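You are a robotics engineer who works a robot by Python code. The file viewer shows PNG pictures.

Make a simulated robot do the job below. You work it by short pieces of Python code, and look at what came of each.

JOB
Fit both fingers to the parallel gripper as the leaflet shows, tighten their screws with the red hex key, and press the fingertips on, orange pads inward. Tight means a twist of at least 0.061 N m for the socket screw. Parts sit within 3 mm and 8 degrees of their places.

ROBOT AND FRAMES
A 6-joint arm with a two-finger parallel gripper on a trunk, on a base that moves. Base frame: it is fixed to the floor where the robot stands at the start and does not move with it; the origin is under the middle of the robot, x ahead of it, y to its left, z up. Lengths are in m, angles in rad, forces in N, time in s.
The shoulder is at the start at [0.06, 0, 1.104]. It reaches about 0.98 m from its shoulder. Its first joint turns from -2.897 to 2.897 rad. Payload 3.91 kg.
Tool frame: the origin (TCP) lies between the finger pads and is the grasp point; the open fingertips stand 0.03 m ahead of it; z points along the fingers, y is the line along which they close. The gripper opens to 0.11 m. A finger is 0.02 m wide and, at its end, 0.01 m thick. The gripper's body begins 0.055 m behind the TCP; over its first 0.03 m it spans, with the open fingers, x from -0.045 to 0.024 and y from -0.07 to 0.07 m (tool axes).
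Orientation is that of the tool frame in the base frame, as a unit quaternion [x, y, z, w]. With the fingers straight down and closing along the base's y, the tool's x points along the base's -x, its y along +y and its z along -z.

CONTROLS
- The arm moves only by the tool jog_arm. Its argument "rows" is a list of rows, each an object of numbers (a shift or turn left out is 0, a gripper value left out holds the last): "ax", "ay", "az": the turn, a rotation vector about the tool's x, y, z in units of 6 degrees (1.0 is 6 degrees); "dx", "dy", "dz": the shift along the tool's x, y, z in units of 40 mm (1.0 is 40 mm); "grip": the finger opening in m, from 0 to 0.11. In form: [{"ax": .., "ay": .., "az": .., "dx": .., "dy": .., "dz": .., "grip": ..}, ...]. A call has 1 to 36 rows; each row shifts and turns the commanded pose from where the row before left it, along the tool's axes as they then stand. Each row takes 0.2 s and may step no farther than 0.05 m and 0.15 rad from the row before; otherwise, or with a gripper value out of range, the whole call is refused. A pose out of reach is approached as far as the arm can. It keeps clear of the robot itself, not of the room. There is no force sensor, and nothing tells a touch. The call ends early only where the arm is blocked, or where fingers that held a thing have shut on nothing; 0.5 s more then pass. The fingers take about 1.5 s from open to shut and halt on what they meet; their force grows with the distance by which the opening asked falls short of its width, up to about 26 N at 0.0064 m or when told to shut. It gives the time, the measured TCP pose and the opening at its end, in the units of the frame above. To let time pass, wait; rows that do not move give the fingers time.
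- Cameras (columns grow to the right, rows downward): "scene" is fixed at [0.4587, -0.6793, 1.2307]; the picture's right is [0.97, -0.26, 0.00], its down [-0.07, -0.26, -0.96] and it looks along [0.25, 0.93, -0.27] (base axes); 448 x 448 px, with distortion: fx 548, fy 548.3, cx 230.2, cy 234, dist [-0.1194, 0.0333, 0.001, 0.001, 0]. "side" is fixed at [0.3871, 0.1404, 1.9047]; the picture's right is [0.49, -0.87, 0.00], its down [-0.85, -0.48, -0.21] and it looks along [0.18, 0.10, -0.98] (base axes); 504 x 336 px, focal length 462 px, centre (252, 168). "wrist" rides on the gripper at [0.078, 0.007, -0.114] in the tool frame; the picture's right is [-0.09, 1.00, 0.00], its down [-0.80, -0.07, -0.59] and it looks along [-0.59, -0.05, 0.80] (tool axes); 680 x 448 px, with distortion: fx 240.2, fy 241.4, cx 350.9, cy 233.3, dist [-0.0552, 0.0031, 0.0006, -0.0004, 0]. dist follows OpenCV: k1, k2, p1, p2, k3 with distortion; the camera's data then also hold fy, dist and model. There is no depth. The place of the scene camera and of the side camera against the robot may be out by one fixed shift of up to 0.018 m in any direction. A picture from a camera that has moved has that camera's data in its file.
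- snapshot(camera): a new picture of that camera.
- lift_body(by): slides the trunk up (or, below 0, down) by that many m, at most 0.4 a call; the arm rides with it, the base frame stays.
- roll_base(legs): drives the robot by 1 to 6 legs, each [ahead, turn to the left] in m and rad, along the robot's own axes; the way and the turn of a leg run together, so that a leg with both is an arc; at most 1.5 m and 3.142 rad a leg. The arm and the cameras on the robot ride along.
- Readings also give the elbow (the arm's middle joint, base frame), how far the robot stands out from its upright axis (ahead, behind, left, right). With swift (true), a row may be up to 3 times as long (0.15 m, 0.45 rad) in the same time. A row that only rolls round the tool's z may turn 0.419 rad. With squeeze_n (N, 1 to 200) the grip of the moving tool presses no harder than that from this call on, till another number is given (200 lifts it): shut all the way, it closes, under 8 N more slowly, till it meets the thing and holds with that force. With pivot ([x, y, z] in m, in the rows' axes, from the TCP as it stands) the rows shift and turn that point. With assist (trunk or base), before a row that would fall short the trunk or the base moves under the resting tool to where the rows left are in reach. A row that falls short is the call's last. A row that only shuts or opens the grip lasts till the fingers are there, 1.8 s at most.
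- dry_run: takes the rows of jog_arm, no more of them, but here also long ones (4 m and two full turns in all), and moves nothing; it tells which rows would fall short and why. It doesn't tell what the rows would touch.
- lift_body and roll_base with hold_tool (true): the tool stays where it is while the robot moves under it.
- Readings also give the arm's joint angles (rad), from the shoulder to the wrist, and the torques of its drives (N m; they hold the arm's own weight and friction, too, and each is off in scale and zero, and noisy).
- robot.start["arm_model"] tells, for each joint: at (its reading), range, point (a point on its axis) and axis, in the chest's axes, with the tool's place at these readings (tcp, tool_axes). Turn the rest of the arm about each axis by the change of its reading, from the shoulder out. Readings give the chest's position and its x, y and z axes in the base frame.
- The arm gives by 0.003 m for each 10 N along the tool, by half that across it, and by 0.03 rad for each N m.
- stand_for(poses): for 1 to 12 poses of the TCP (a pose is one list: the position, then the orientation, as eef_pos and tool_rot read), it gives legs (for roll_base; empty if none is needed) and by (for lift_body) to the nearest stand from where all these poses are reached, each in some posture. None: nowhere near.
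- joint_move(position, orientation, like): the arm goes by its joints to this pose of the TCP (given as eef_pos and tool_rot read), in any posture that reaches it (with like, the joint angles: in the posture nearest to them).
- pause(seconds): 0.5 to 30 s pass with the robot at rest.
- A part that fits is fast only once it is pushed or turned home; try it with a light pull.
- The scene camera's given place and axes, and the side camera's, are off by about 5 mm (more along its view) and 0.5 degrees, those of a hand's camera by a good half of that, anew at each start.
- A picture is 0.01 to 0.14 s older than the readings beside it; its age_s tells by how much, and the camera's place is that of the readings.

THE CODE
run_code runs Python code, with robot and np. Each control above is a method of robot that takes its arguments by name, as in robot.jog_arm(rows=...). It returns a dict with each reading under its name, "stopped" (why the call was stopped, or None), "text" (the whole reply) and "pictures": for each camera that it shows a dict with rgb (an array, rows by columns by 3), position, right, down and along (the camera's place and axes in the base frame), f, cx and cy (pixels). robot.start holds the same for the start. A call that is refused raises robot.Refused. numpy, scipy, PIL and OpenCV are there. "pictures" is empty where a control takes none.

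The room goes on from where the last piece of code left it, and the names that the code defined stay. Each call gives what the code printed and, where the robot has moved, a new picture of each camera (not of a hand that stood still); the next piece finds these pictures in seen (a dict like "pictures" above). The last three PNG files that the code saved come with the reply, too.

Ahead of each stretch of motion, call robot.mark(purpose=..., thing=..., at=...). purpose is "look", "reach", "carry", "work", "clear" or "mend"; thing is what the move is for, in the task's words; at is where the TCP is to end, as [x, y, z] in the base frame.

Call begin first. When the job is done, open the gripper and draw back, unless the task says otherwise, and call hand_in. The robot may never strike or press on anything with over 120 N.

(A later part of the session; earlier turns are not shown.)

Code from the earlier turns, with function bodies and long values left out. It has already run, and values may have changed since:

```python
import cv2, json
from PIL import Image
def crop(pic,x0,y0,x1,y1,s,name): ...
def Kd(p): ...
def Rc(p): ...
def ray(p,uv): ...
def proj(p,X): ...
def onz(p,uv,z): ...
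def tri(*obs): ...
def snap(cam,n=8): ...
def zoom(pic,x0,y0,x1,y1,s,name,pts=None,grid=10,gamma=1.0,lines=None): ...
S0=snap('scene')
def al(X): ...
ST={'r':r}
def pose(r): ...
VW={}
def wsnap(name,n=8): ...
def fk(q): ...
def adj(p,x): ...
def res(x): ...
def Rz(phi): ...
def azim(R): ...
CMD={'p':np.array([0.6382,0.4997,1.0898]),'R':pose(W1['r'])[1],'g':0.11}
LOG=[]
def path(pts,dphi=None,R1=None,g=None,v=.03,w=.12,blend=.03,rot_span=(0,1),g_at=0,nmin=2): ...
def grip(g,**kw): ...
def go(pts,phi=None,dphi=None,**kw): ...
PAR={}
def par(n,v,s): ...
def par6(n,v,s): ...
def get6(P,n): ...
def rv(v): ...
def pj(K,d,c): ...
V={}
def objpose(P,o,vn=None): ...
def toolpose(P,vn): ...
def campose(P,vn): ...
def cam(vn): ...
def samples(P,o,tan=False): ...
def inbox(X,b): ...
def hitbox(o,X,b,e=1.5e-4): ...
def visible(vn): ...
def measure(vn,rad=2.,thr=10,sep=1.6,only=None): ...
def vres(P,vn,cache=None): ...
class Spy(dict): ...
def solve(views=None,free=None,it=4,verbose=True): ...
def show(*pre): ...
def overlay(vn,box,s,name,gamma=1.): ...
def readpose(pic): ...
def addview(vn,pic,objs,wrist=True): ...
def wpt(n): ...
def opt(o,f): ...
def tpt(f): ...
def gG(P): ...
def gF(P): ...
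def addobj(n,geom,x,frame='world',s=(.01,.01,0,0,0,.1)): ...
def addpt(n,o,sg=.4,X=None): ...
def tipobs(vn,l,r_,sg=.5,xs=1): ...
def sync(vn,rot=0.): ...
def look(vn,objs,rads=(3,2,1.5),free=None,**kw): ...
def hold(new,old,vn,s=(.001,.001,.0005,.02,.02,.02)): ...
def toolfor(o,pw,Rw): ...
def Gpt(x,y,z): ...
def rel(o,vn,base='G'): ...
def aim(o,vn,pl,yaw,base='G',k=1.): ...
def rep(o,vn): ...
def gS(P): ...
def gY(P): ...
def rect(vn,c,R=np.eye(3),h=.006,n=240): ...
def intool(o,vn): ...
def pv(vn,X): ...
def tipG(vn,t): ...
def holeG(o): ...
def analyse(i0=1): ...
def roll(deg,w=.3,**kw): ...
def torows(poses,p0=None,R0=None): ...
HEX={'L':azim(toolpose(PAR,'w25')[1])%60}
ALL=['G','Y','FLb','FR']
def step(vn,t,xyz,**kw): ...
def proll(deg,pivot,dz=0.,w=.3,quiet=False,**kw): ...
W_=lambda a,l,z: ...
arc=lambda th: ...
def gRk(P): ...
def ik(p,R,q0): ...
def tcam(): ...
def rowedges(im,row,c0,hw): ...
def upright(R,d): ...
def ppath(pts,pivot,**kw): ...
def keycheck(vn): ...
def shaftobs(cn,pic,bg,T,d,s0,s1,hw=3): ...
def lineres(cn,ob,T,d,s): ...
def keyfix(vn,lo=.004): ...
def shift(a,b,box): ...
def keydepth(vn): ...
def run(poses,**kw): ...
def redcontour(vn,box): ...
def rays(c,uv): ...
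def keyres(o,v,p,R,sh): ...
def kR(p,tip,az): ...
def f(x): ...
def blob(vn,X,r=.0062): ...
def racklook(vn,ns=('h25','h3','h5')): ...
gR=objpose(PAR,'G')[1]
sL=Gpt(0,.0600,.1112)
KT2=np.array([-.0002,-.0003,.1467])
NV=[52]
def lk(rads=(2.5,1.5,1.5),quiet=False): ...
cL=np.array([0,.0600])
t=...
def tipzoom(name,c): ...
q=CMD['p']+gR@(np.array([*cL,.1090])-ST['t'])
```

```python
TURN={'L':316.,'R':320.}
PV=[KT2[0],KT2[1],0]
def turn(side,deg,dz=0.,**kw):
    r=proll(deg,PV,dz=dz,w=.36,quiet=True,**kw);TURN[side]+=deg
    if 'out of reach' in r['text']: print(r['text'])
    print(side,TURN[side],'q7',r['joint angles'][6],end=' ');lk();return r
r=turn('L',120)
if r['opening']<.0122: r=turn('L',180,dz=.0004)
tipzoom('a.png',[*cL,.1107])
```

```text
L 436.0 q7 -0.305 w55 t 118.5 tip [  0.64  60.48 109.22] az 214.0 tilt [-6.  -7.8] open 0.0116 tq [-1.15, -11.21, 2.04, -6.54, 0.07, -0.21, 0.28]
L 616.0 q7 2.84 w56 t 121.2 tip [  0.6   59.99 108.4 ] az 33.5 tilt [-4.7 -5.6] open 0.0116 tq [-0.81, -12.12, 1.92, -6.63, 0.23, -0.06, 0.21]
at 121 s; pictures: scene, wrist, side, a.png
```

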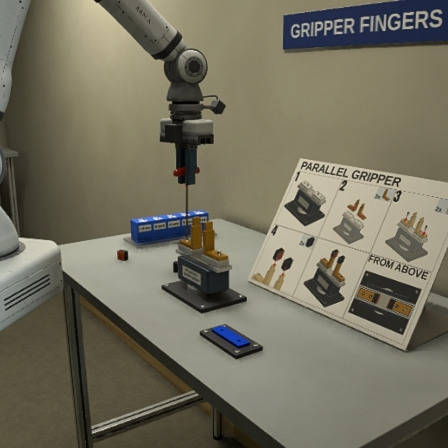

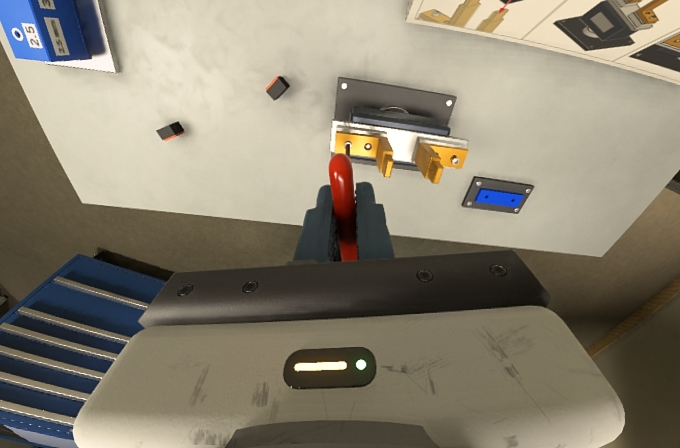

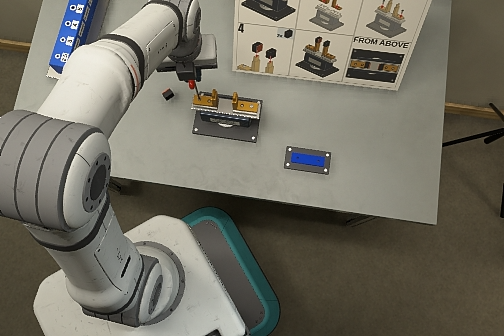

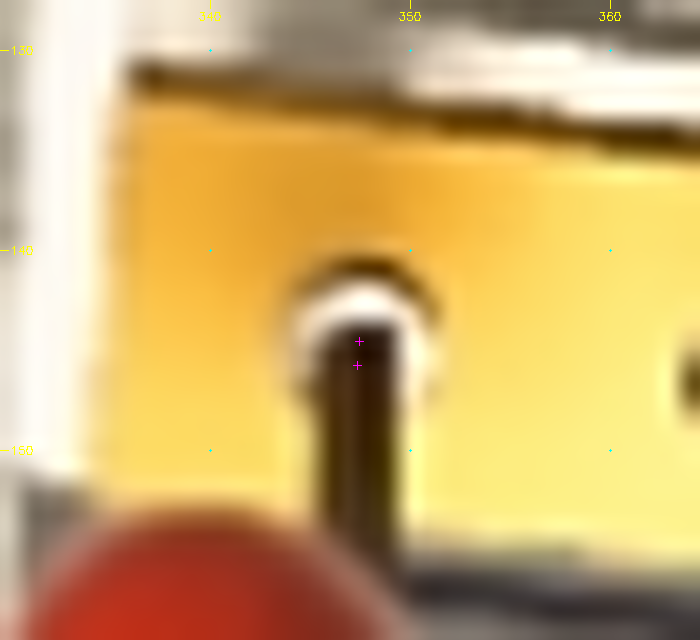

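```python
def unwind(deg,lift=.0052):
    n=1
    while True:
        k=np.arange(n)+.5;vel=np.minimum(1,np.minimum(k,n-k)/1.5);du=vel/vel.sum()
        if du.max()*np.radians(deg-6)<=.41: break
        n+=1
    rows=[{'az':-4/6,'dz':-lift*.3/.04},{'az':-2/6,'dz':-lift*.7/.04}]+[{'az':float(-(deg-6)*d/6)} for d in du]
    pv_=np.array(PV,float);r=robot.jog_arm(rows=rows,pivot=pv_.tolist());ST['r']=r
    R1=CMD['R']@rv([0,0,-np.radians(deg)]);CMD['p']=CMD['p']+CMD['R']@(pv_+[0,0,-lift])-R1@pv_;CMD['R']=R1
    LOG.append((CMD['p'].copy(),CMD['R'].copy(),{k:v for k,v in r.items() if k!='pictures'}))
    if r['stopped'] or 'out of reach' in r['text']: print(r['text'])
    return lk()
def seat(c,zb):
    t=ST['t']
    for i in range(3):
        if np.linalg.norm(t[:2]-c)<.0009: break
        step(ST['v'],KT2,[*c,max(zb+.0034,min(t[2],zb+.004))],quiet=True);t=lk()
    q=CMD['p']+gR@(np.array([*c,zb-.0012])-t);h=t[2]-zb+.0012
    run([(q+[0,0,d],CMD['R'],None) for d in(min(h,.0045),.003,.0012,0)],quiet=True);t=lk()
    return t[2]<zb+.0008
cL=np.array([.0002,.0601])
unwind(308);print(seat(cL,.1084))
```

```text
w57 t 125.0 tip [  0.65  60.01 111.94] az 341.7 tilt [-3.1 -4.6] open 0.0116 tq [-0.71, -12.85, 1.88, -7.76, 0.04, 0.05, 0.18]
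w58 t 126.0 tip [  0.69  59.69 108.4 ] az 341.6 tilt [-3.1 -5.8] open 0.0116 tq [-0.34, -12.93, 1.69, -7.96, 0.13, 0.15, 0.19]
True
at 126 s; pictures: scene, wrist, side
```

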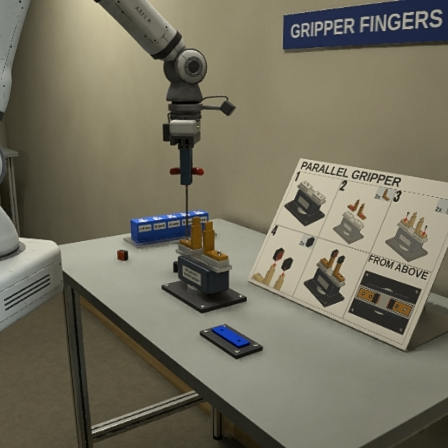

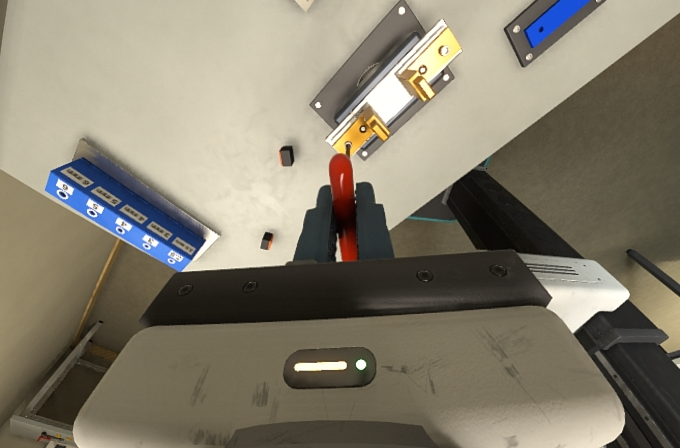

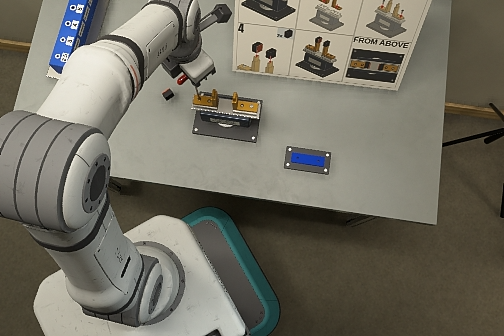

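```python
def circ(c,r,n=28): a=np.arange(n)*2*np.pi/n;return Gpt(*c)+np.c_[np.cos(a),np.sin(a),0*a]*r
def ov(vn,box,s,cs,gamma=1):
    zoom(VW[vn],*box,s,'t.png',grid=0,gamma=gamma);im=np.array(Image.open('t.png'))
    for (c,r),col in zip(cs,[(255,0,255),(0,255,0),(0,120,255),(255,0,0)]):
        for u in pv(vn,circ(c,r) if len(c)==3 else c[0]+(circ([0,0,0],r)-Gpt(0,0,0))): cv2.circle(im,(int((u[0]-box[0]+.5)*s),int((u[1]-box[1]+.5)*s)),1,col,-1)
    return im
a=ov('w35',(170,212,200,238),24,[([0,.06,.1113],.00425),([0,.06,.1063],.00425),([0,.06,.1032],.0032)])
p1=objpose(PAR,'S1')[0]
b=ov('w10',(47,66,86,96),20,[([p1],.00425),([p1-[0,0,.005]],.00425),([p1-[0,0,.0112]],.0025)])
Image.fromarray(a).save('a.png');Image.fromarray(b).save('b.png')
overlay('w27',(585,305,680,360),12,'c.png')
```

```text
at 126 s; pictures: a.png, b.png, c.png
```

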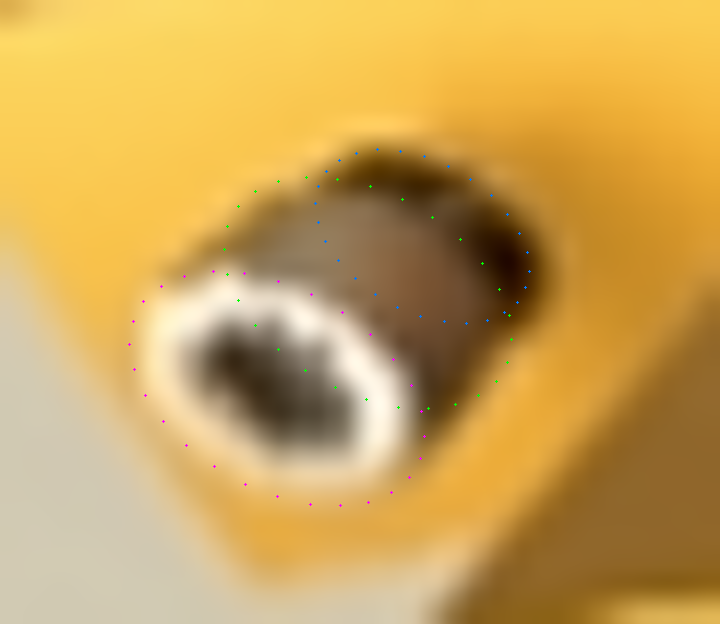

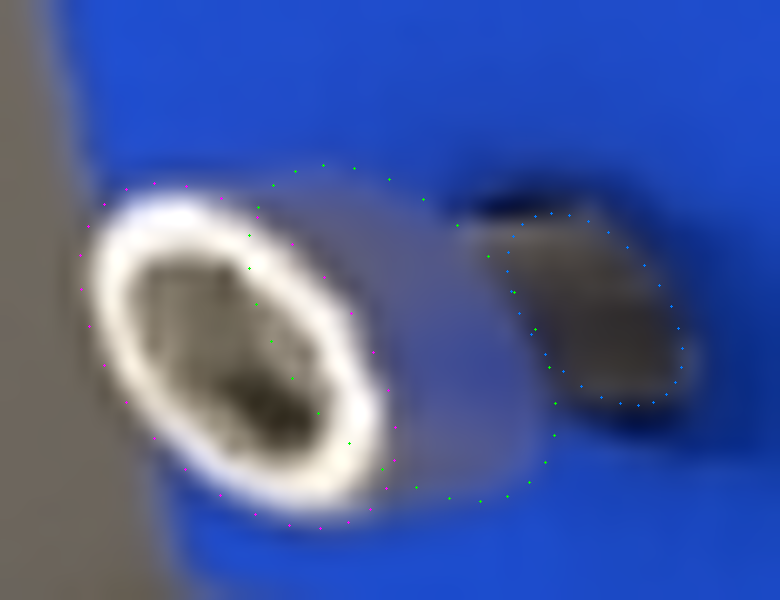

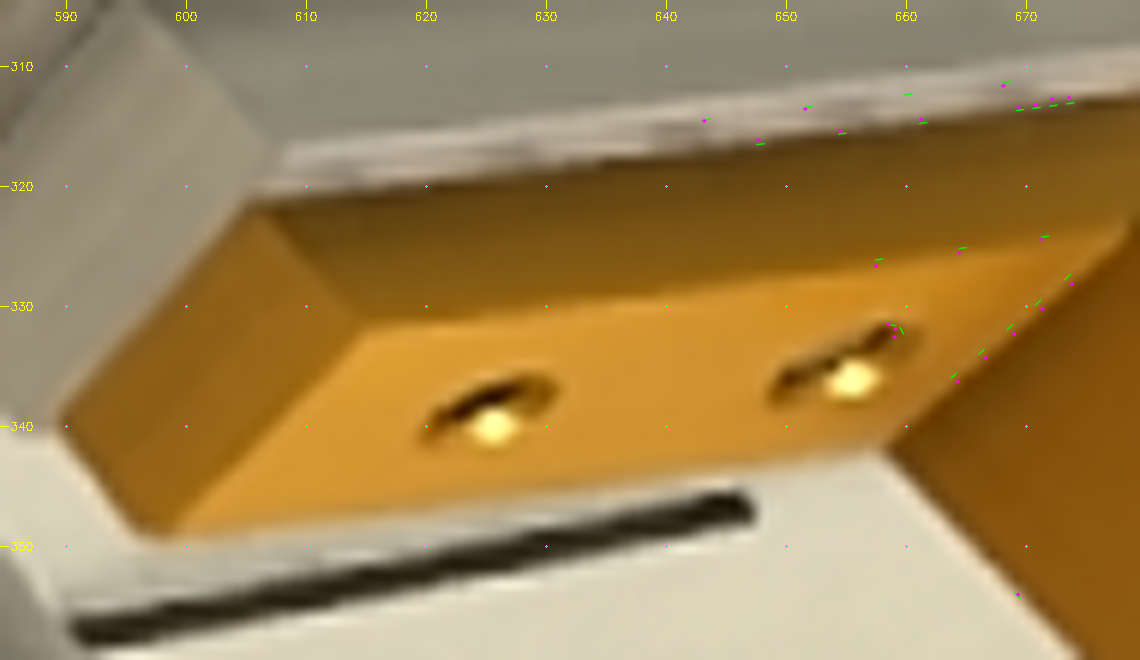

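```python
TURN['L']-=8
r=turn('L',308,dz=.0012)
if r['opening']<.0122 and abs(ST['t'][2]-.1077)<.0005:
    unwind(308,.0058);TURN['L']-=8
    if seat(cL,.1077):
        r=turn('L',308,dz=.0008)
```

```text
L 916.0 q7 2.841 w59 t 129.8 tip [  0.56  59.8  107.68] az 33.7 tilt [-3.7 -7.2] open 0.0116 tq [-0.91, -12.39, 1.85, -6.63, 0.07, 0.01, 0.22]
w60 t 133.6 tip [  1.49  59.83 111.43] az 341.9 tilt [ 1.2 -8. ] open 0.0116 tq [-0.4, -13.01, 1.86, -7.75, 0.03, 0.03, 0.28]
w61 t 134.2 tip [ -1.01  60.15 112.29] az 341.8 tilt [ 1.3 -7.5] open 0.0116 tq [-0.44, -12.86, 1.52, -7.83, 0.06, 0.18, 0.23]
w62 t 134.8 tip [  0.72  60.26 111.98] az 341.8 tilt [ 0.9 -7.4] open 0.0116 tq [-0.82, -13.0, 2.06, -8.17, -0.11, 0.16, 0.25]
w63 t 135.8 tip [  0.28  59.39 107.56] az 341.8 tilt [ 1.7 -7.3] open 0.0116 tq [-1.04, -11.26, 1.87, -7.16, -0.02, 0.05, 0.27]
L 1216.0 q7 2.845 w64 t 139.6 tip [  0.59  59.75 107.03] az 33.7 tilt [ 3.3 -8.8] open 0.0116 tq [-1.43, -12.05, 1.86, -6.32, 0.12, 0.32, 0.27]
at 140 s; pictures: scene, wrist, side
```

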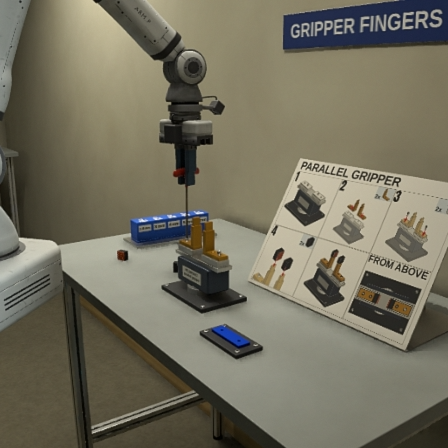

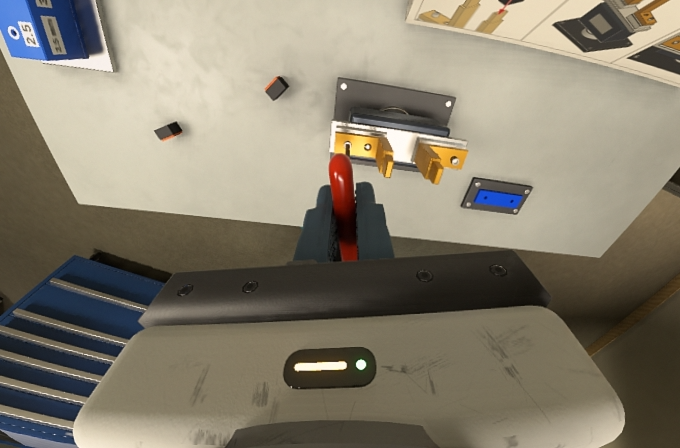

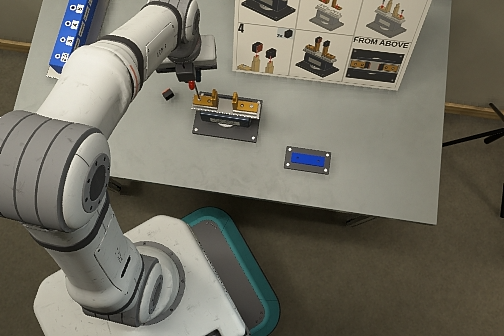

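```python
cL=np.array([.0004,.0600])
def seat(c,zb,**kw):
    t=ST['t']
    for i in range(3):
        if np.linalg.norm(t[:2]-c)<.0012: break
        step(ST['v'],KT2,[*(t[:2]+.7*(c-t[:2])),max(zb+.0034,min(t[2],zb+.004))],quiet=True);t=lk()
    q=CMD['p']+gR@(np.array([*(t[:2]+.8*(c-t[:2])),zb-.0012])-t);h=t[2]-zb+.0012
    run([(q+[0,0,d],CMD['R'],None) for d in(min(h,.0045),.003,.0012,0)],quiet=True,**kw);t=lk()
    return t[2]<zb+.0008
def feel(side,steps,dz0=.0004):
    o0=ST['r']['opening']
    for i,d in enumerate(steps):
        r=turn(side,d,dz=dz0 if i in(0,3) else 0)
        if r['opening']>o0+.0005 or abs(r['joint torques'][6]-.23)>.13 or r['stopped']: print('RESISTS');return True
    return False
unwind(308,.0058);TURN['L']-=8
if seat(cL,.1070,squeeze_n=10): feel('L',[68,60,60,60,60])
```

```text
w65 t 143.4 tip [ -0.77  60.25 110.82] az 341.8 tilt [-3.2 -6.5] open 0.0116 tq [-1.15, -13.71, 1.97, -7.48, -0.03, 0.06, 0.26]
w66 t 144.4 tip [  0.55  60.58 109.76] az 341.8 tilt [-2.5 -6.7] open 0.0118 tq [-0.53, -8.48, 1.81, -4.94, 0.08, -0.09, 0.2]
at 144 s; pictures: scene, wrist, side
```

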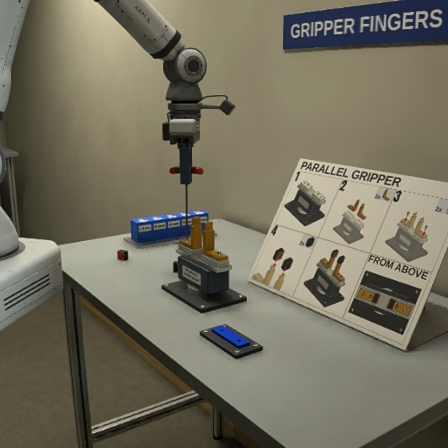

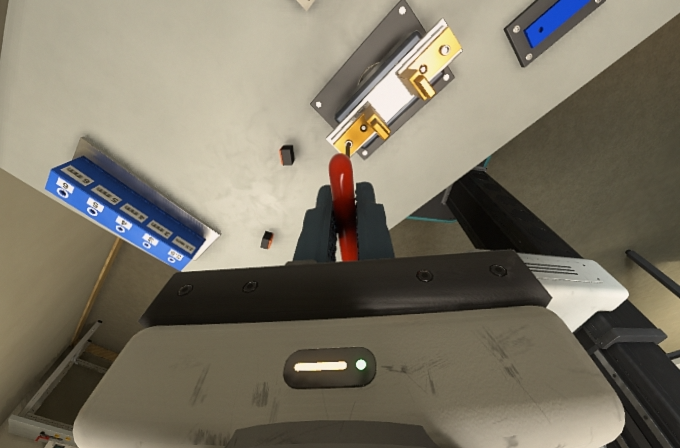

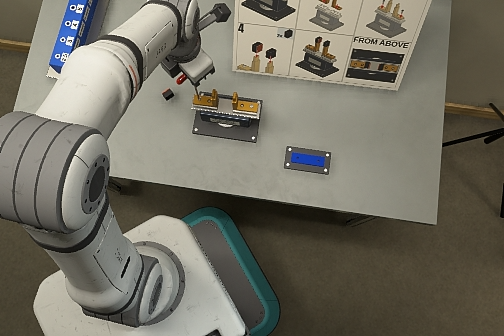

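```python
tipzoom('a.png',[*cL,.1094]);print(shift('w58','w66',(320,152,360,185)))
cL=np.array([.0004,.0598])
robot.mark(purpose="mend",thing="screw",at=CMD['p'].tolist())
q=CMD['p']+gR@np.array([-.0001,-.0008,0]);R1=CMD['R']@rv([0,0,np.radians(4)])
run([(q+[0,0,.0036],CMD['R'],None),(q+[0,0,.0036],R1,None),(q+[0,0,.002],R1,None),(q+[0,0,.0003],R1,None)],quiet=True);TURN['L']+=4;lk();tipzoom('b.png',[*cL,.1094])
```

```text
[-0.0478  0.1152]
w67 t 145.5 tip [  0.57  59.06 106.97] az 337.9 tilt [-4.3 -4.5] open 0.0118 tq [-1.1, -12.05, 1.99, -7.57, -0.12, 0.09, 0.31]
at 146 s; pictures: scene, wrist, side, a.png, b.png
```

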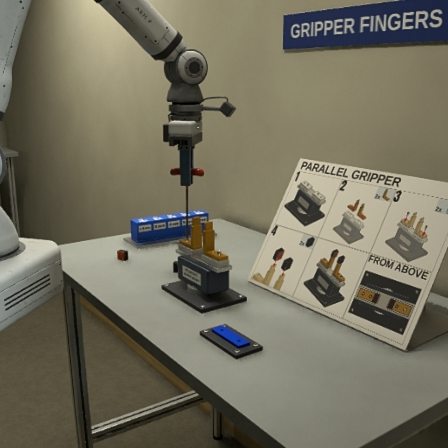

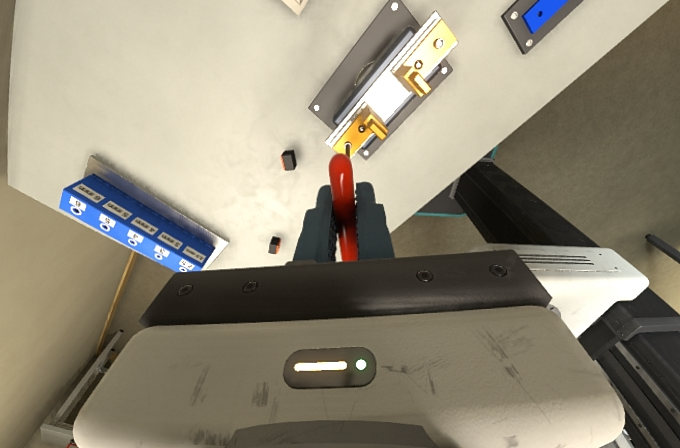

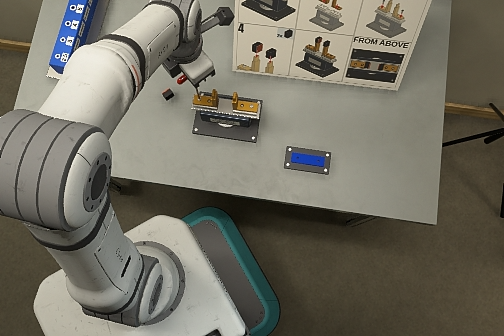

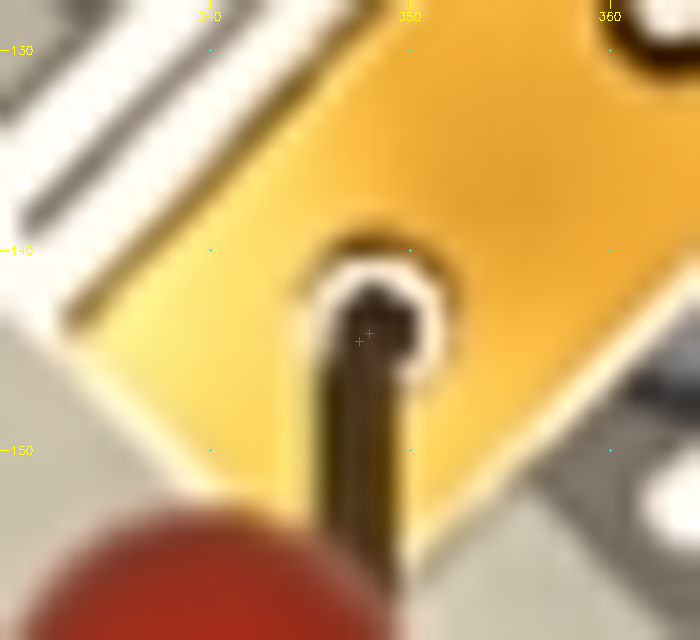

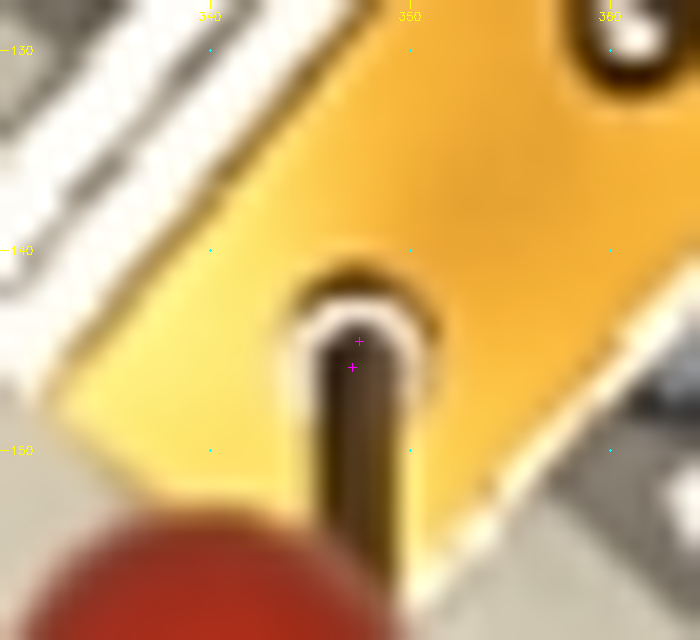

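```python
robot.mark(purpose="work",thing="screw",at=CMD['p'].tolist())
feel('L',[64,60,60,60,60])
```

```text
L 1276.0 q7 -1.351 w68 t 146.9 tip [  0.67  58.59 106.78] az 273.8 tilt [-0.7 -6.3] open 0.0118 tq [-1.4, -12.4, 1.93, -6.45, 0.11, 0.14, 0.2]
L 1336.0 q7 -0.309 w69 t 148.4 tip [  0.44  59.88 107.23] az 213.8 tilt [-4.7 -3.8] open 0.0118 tq [-1.34, -12.64, 1.81, -8.28, 0.13, -0.04, 0.23]
L 1396.0 q7 0.74 w70 t 149.7 tip [  1.59  60.66 107.07] az 154.0 tilt [-2.6 -4.4] open 0.0118 tq [-0.92, -13.42, 1.72, -7.33, 0.2, 0.02, 0.22]
L 1456.0 q7 1.782 w71 t 150.9 tip [  1.22  59.65 106.78] az 94.3 tilt [ 1.  -5.9] open 0.0118 tq [-0.38, -13.62, 2.03, -7.28, 0.25, -0.06, 0.21]
L 1516.0 q7 2.826 w72 t 152.6 tip [  0.38  59.73 106.06] az 34.2 tilt [-3.7 -3.7] open 0.0118 tq [-1.02, -12.67, 1.85, -7.89, 0.01, 0.15, 0.21]
at 153 s; pictures: scene, wrist, side
```

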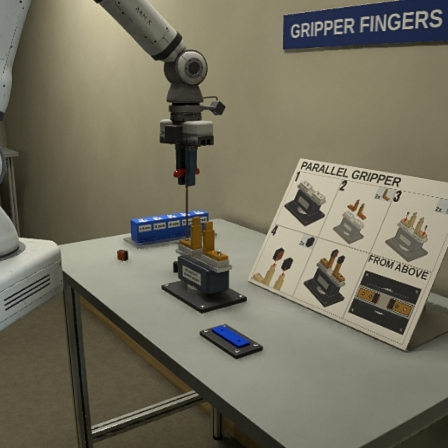

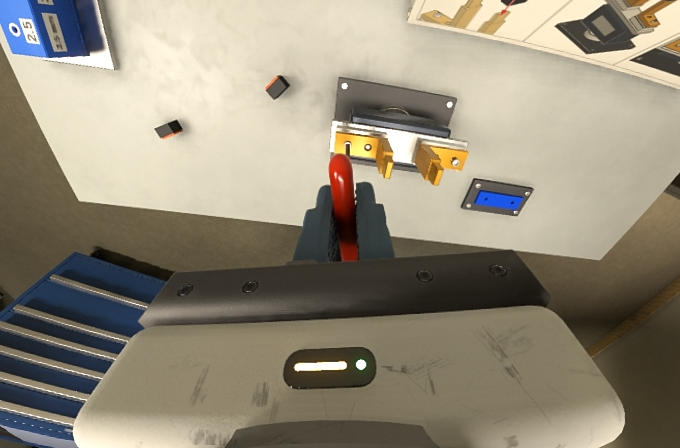

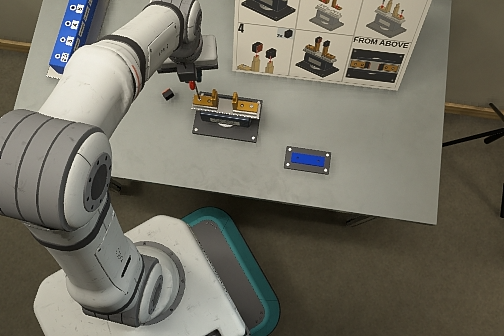

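```python
unwind(305,.0052);TURN['L']-=5
def shaftcol(vn,rows=(149,150,151)):
    return np.mean([np.mean(rowedges(VW[vn]['rgbf'][...,:2][...,[0,0,1]],r_,347.4,4.5)) for r_ in rows])
print([(v,round(shaftcol(v),2)) for v in('w51','w52','w57','w60','w65','w66','w67','w68','w69','w70','w71','w72',ST['v'])])
def sceneoff(vn,pic=None):
    pic=pic or snap('scene',6);VW[vn+'s']=pic;p,R=toolpose(PAR,vn);T=p+R@KT2;d=R[:,2]
    ob=shaftobs('S',pic,S0,T,d,.975-T[2],.10);e=lineres('S',ob,T,d,.1);return np.mean(e)*2.05,np.polyfit(ob[:,1],e,1)[0]
print(sceneoff('w51',VW['w51s']),sceneoff(ST['v']),shift('w58',ST['v'],(320,152,360,185)))
tipzoom('a.png',[0,.06,.1088])
Image.fromarray(np.hstack([cv2.resize(VW[v]['rgb'][132:162,337:358],None,fx=16,fy=16,interpolation=cv2.INTER_CUBIC) for v in('w51','w57','w65',ST['v'])])).save('b.png')
```

```text
w73 t 156.4 tip [  0.81  59.72 110.94] az 339.2 tilt [-0.6 -3.5] open 0.0118 tq [-0.8, -13.62, 1.8, -8.12, 0.05, 0.2, 0.24]
[('w51', np.float64(347.42)), ('w52', np.float64(347.4)), ('w57', np.float64(347.45)), ('w60', np.float64(347.4)), ('w65', np.float64(347.45)), ('w66', np.float64(347.45)), ('w67', np.float64(347.42)), ('w68', np.float64(348.38)), ('w69', np.float64(347.45)), ('w70', np.float64(346.35)), ('w71', np.float64(346.4)), ('w72', np.float64(347.4)), ('w73', np.float64(347.12))]
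(np.float64(0.5772165828553167), np.float64(-0.01331290816939393)) (np.float64(0.16555481000419406), np.float64(-0.019968108415482157)) [0.0024 0.0546]
at 156 s; pictures: scene, wrist, side, a.png, b.png
```

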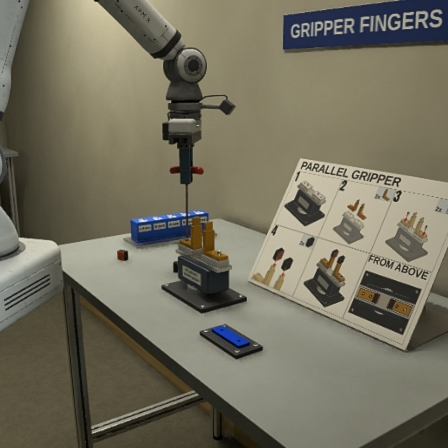

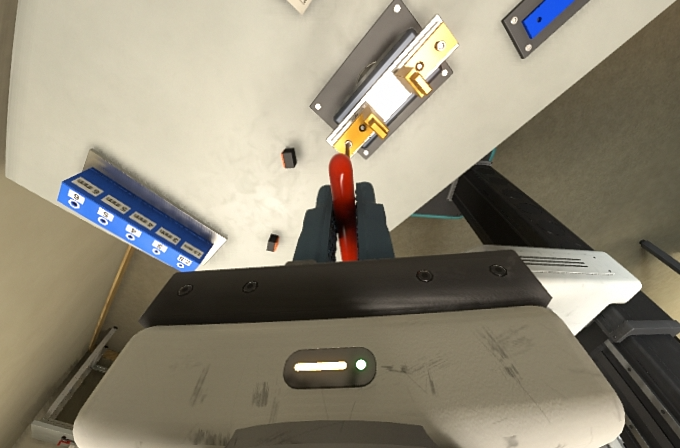

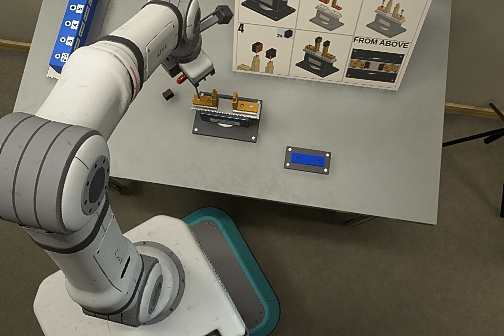

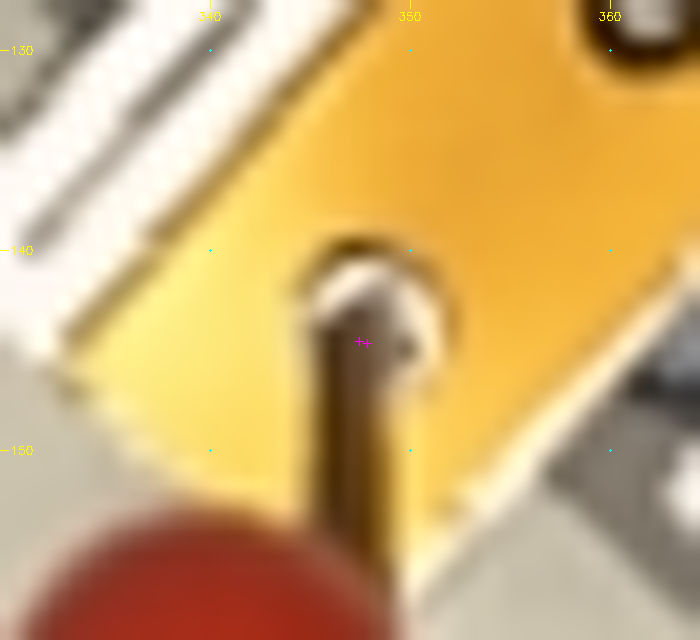

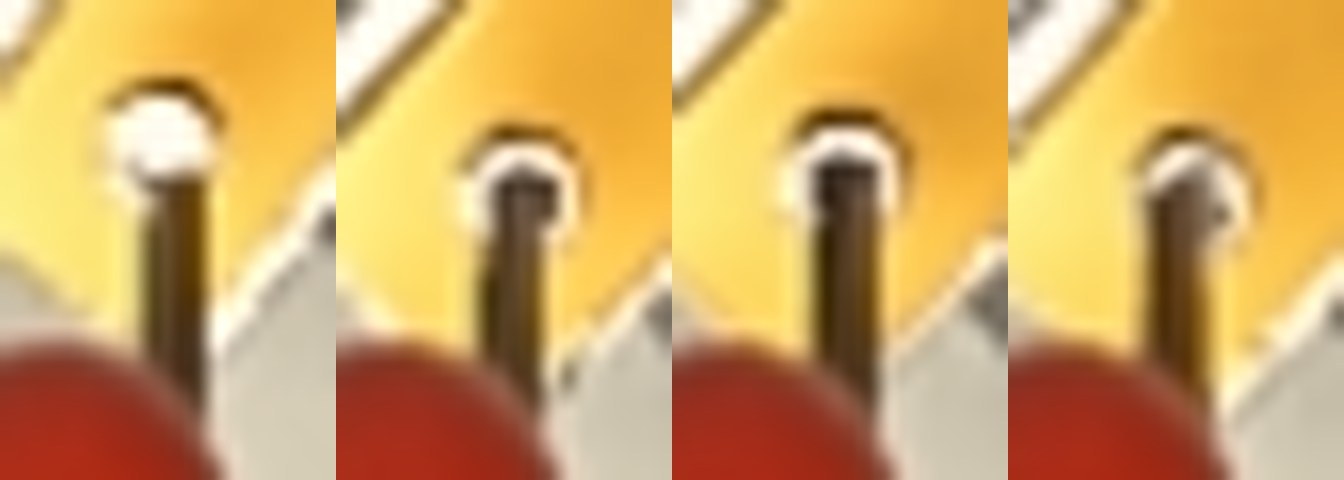

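```python
def retip():
    KT2[1]=-.0003+(shaftcol(ST['v'])-347.42)*.0011;PV[:2]=KT2[:2];ST['t']=tipG(ST['v'],KT2);print('retip',KT2*1e3,ST['t']*1e3)
KT2[0]=-.0005;retip();cL=np.array([.0001,.0599])
if seat(cL,.1063): feel('L',[55,50,40,40,40,40,40])
```

```text
retip [ -0.5     -0.6337 146.7   ] [  0.8095  60.1713 110.9353]
w74 t 157.3 tip [  0.01  59.6  106.21] az 339.1 tilt [-0.1 -2.9] open 0.0118 tq [-1.46, -11.07, 1.82, -6.89, -0.09, 0.04, 0.25]
L 1566.0 q7 -1.536 w75 t 158.5 tip [  0.19  59.66 105.74] az 284.1 tilt [-2.8 -2. ] open 0.0118 tq [-0.87, -11.6, 1.82, -7.12, -0.04, 0.17, 0.18]
L 1616.0 q7 -0.661 w76 t 159.6 tip [ -0.16  59.94 106.29] az 234.2 tilt [-1.2 -4.4] open 0.0118 tq [-0.39, -12.06, 2.11, -6.93, 0.11, 0.0, 0.26]
L 1656.0 q7 0.042 w77 t 160.5 tip [  0.07  60.24 106.22] az 194.0 tilt [-4.1 -6.4] open 0.0118 tq [-0.5, -12.24, 2.03, -6.46, 0.05, 0.03, 0.17]
L 1696.0 q7 0.737 w78 t 161.6 tip [  0.58  60.29 106.22] az 154.0 tilt [-3.5 -3.3] open 0.0118 tq [-0.67, -11.67, 1.98, -6.93, 0.04, 0.13, 0.18]
L 1736.0 q7 1.429 w79 t 162.4 tip [  0.76  60.23 106.3 ] az 114.2 tilt [-0.3 -1.6] open 0.0118 tq [-0.93, -11.97, 1.78, -7.04, -0.13, 0.03, 0.21]
L 1776.0 q7 2.136 w80 t 163.2 tip [  0.41  59.73 106.27] az 74.0 tilt [ 0.9 -7. ] open 0.0118 tq [-0.8, -11.67, 1.79, -6.85, 0.16, 0.04, 0.21]
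L 1816.0 q7 2.831 w81 t 164.0 tip [  0.16  59.35 105.49] az 34.1 tilt [-4.3 -7.1] open 0.0118 tq [-0.94, -13.28, 2.01, -7.63, 0.02, 0.1, 0.27]
at 164 s; pictures: scene, wrist, side
```

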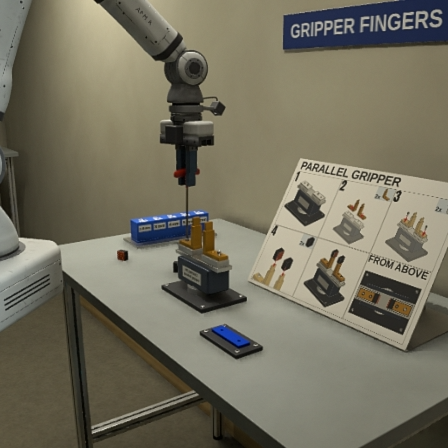

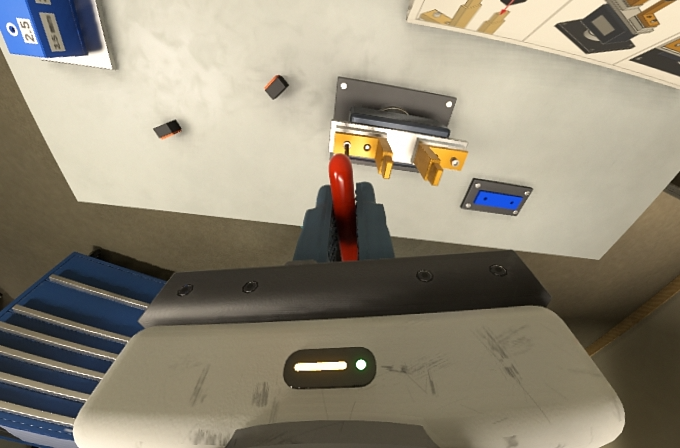

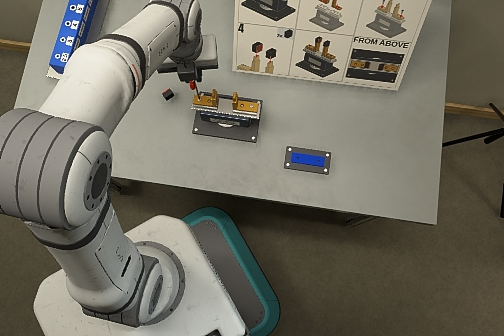

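```python
unwind(305,.0052);TURN['L']-=5;retip()
if seat(cL,.1055): feel('L',[40,35,35,35,35,35,30,30,30])
```

```text
w82 t 167.7 tip [ -0.29  59.78 109.55] az 339.1 tilt [-3.1 -7. ] open 0.0118 tq [-1.27, -13.8, 1.79, -7.87, 0.03, 0.08, 0.28]
retip [ -0.5    -1.312 146.7  ] [  0.1664  60.2892 109.547 ]
w83 t 168.6 tip [ -0.05  59.75 105.53] az 338.9 tilt [-3.3 -6.5] open 0.0118 tq [-0.06, -10.86, 1.98, -6.92, -0.13, -0.05, 0.21]
L 1851.0 q7 -1.805 w84 t 169.8 tip [  1.63  59.59 105.14] az 299.7 tilt [-1.1 -4.5] open 0.0119 tq [-0.11, -10.71, 1.76, -6.56, 0.13, 0.15, 0.47]
RESISTS
at 170 s; pictures: scene, wrist, side
```

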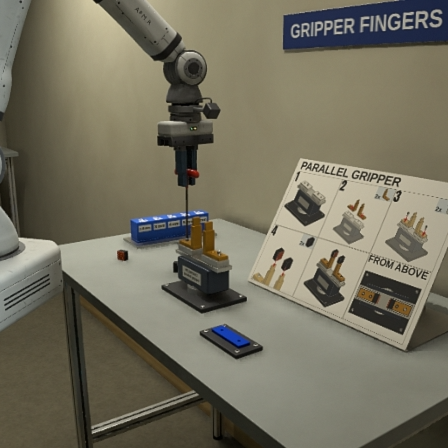

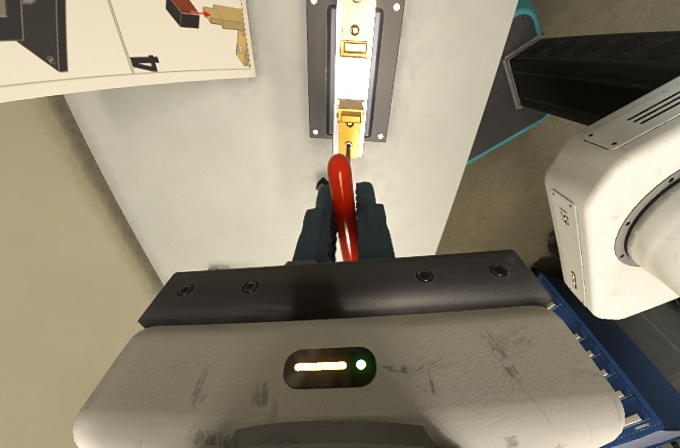

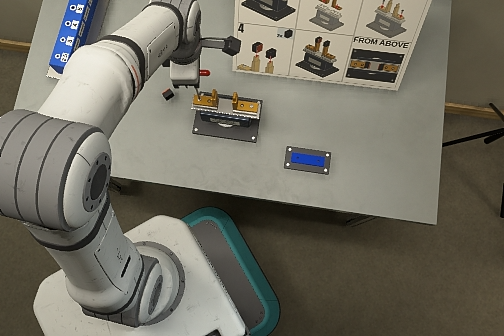

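```python
base7=np.mean([l[2]['joint torques'][6] for l in LOG[:-1]]);print('baseline',base7,np.std([l[2]['joint torques'][6] for l in LOG[:-1]]))
r=robot.pause(seconds=.5);print(r['joint torques'],r['opening'],r['joint angles'])
print(shift('w83','w84',(320,152,360,185)))
```

```text
baseline 0.233956043956044 0.03974863660331312
[-0.35, -11.34, 1.64, -6.0, -0.04, -0.01, 0.44] 0.0118 [0.761, 0.218, 0.0, 2.115, -0.005, 0.81, -1.801]
[-1.3493  0.1839]
at 170 s; pictures: scene, wrist, side
```

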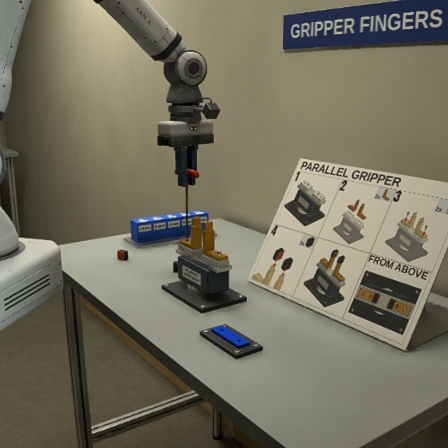

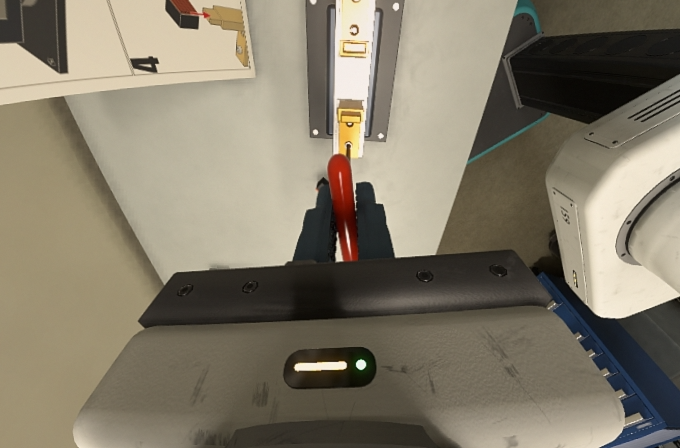

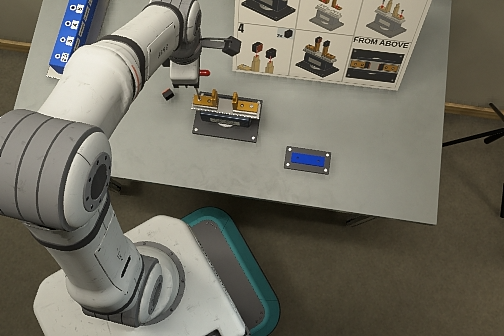

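```python
sR=Gpt(0,-.0600,.1114)
robot.mark(purpose="carry",thing="red hex key",at=(sR+[0,0,.144]).tolist())
p0,R0=CMD['p'].copy(),CMD['R'].copy();Rb=R0@rv([0,0,np.radians(-4)])
pre=[(p0,Rb,None),(p0+[0,0,.002],Rb,None),(p0+[0,0,.007],Rb,None)]
CMD['p'],CMD['R']=pre[-1][:2];up=np.array([0,0,.1467])
dz=toolpose(PAR,'w82')[0]-V['w82']['cmd'][0];print(dz)
main=path([Gpt(0,.06,.127)+up-dz,Gpt(-.04,.05,.127)+up-dz,Gpt(-.04,-.055,.127)+up-dz,Gpt(0,-.06,.127)+up-dz,Gpt(0,-.06,.1175)+up-dz],dphi=300+HEX['R']-azim(Rb),blend=.025,v=.02,rot_span=(.1,.9));CMD['p'],CMD['R']=p0,R0
run(pre,quiet=True);run(main,squeeze_n=20,quiet=True);lk((3,2,1.5));retip();print(sceneoff(ST['v']),shift('w58',ST['v'],(320,152,360,185)))
tipzoom('a.png',[0,-.06,.1114])
```

```text
[-0.0005  0.0001  0.0016]
w85 t 174.0 tip [  0.5  -60.7  118.25] az 316.0 tilt [ 1.4 -5.8] open 0.0115 tq [-0.93, -14.56, 1.93, -7.9, -0.06, 0.12, 0.27]
retip [ -0.5    -0.322 146.7  ] [ -0.4007 -61.1229 118.2568]
(np.float64(1.7267923336842261), np.float64(-0.013059873685273197)) [-0.2333  0.3109]
at 174 s; pictures: scene, wrist, side, a.png
```

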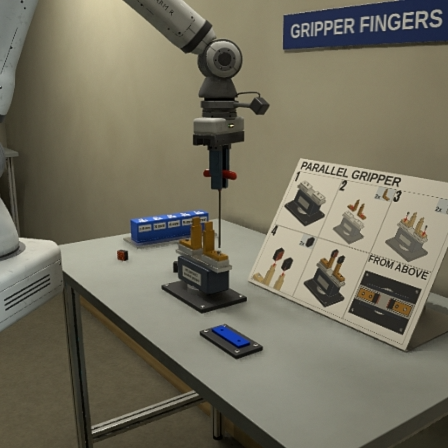

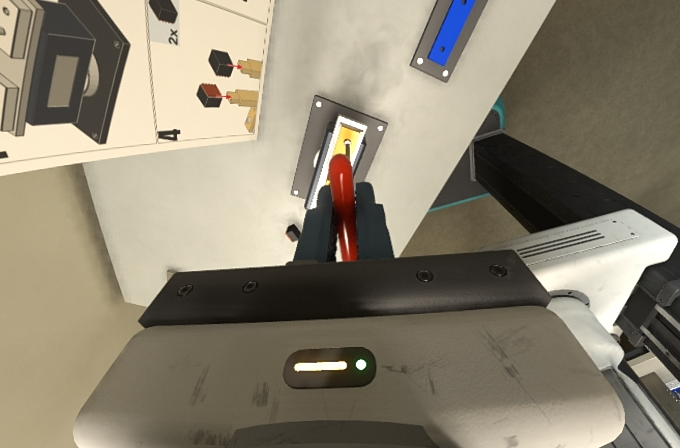

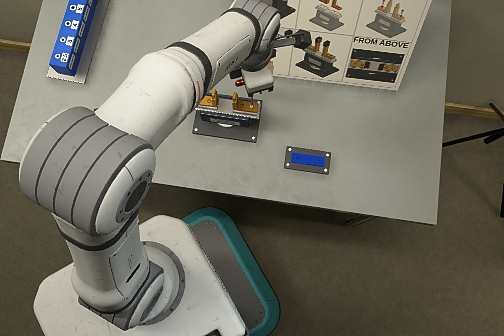

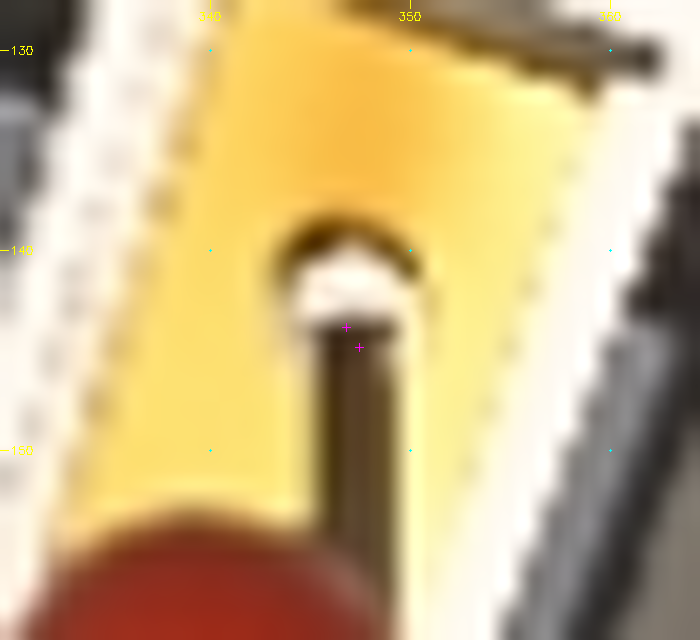

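```python
KT2[0]=-.0007;retip();cR=np.array([0,-.0600])
robot.mark(purpose="work",thing="screw",at=(sR+[0,0,.144]).tolist())
step(ST['v'],KT2,[*cR,.1130],v=.005,quiet=True);lk()
ok=seat(cR,.1090);print(ok);tipzoom('a.png',[0,-.06,.1114])
if ok: turn('R',300,dz=.0006)
```

```text
retip [ -0.7    -0.322 146.7  ] [ -0.4854 -60.9417 118.2558]
w86 t 174.7 tip [  0.23 -60.17 112.43] az 315.9 tilt [-0.3 -4.5] open 0.0115 tq [-0.31, -14.35, 1.78, -7.77, 0.04, 0.07, 0.2]
w87 t 175.9 tip [  0.56 -59.66 111.4 ] az 315.9 tilt [ 4.9 -4.7] open 0.0115 tq [-1.31, -11.38, 1.87, -5.59, -0.04, 0.14, 0.29]
False
at 176 s; pictures: scene, wrist, side, a.png
```

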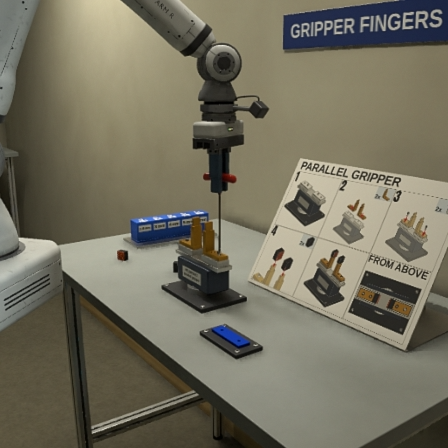

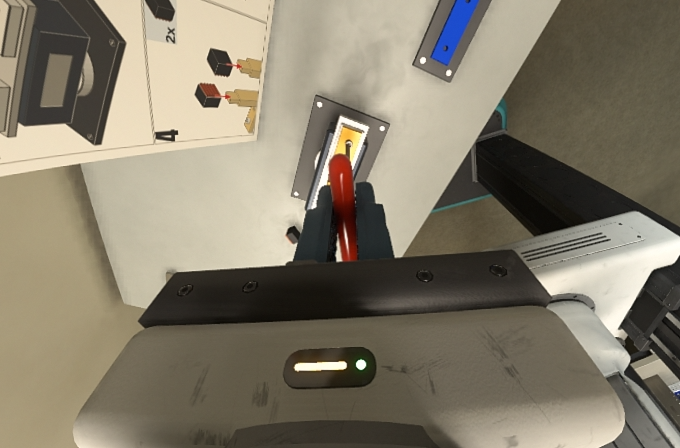

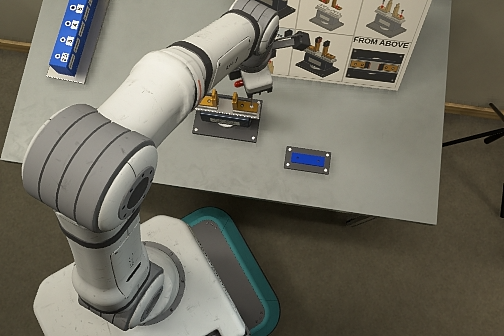

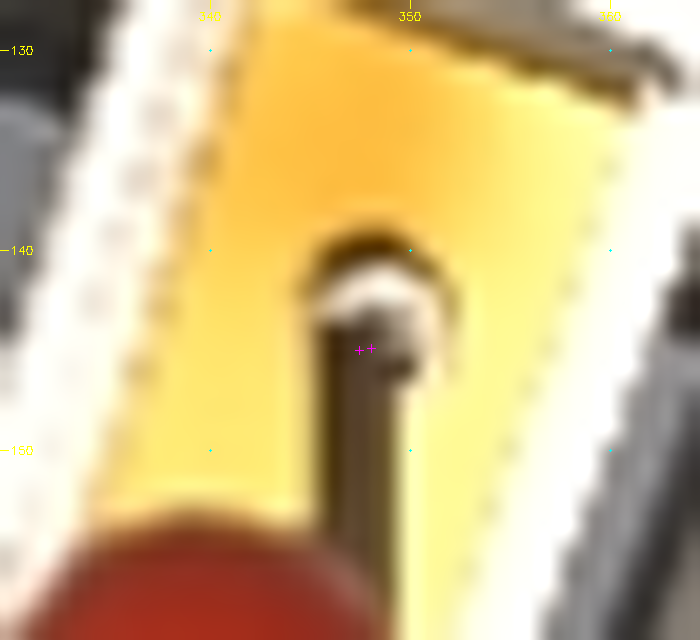

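```python
def reseat(dx,dy,da=0,lift=.0034):
    robot.mark(purpose="mend",thing="screw",at=CMD['p'].tolist())
    q=CMD['p']+CMD['R']@np.array([dx,dy,0]);R1=CMD['R']@rv([0,0,np.radians(da)])
    run([(q+[0,0,lift],CMD['R'],None),(q+[0,0,lift],R1,None),(q+[0,0,.002],R1,None),(q+[0,0,.0003],R1,None)],quiet=True);t=lk()
    robot.mark(purpose="work",thing="screw",at=CMD['p'].tolist());return t
t=reseat(.0001,.0008);tipzoom('a.png',[0,-.06,.1114])
if t[2]<.1098: turn('R',300,dz=.0008)
```

```text
w88 t 177.2 tip [  0.2  -59.83 111.29] az 315.9 tilt [ 6.6 -1.1] open 0.0115 tq [-1.16, -10.17, 1.96, -5.78, -0.23, 0.33, 0.26]
at 177 s; pictures: scene, wrist, side, a.png
```

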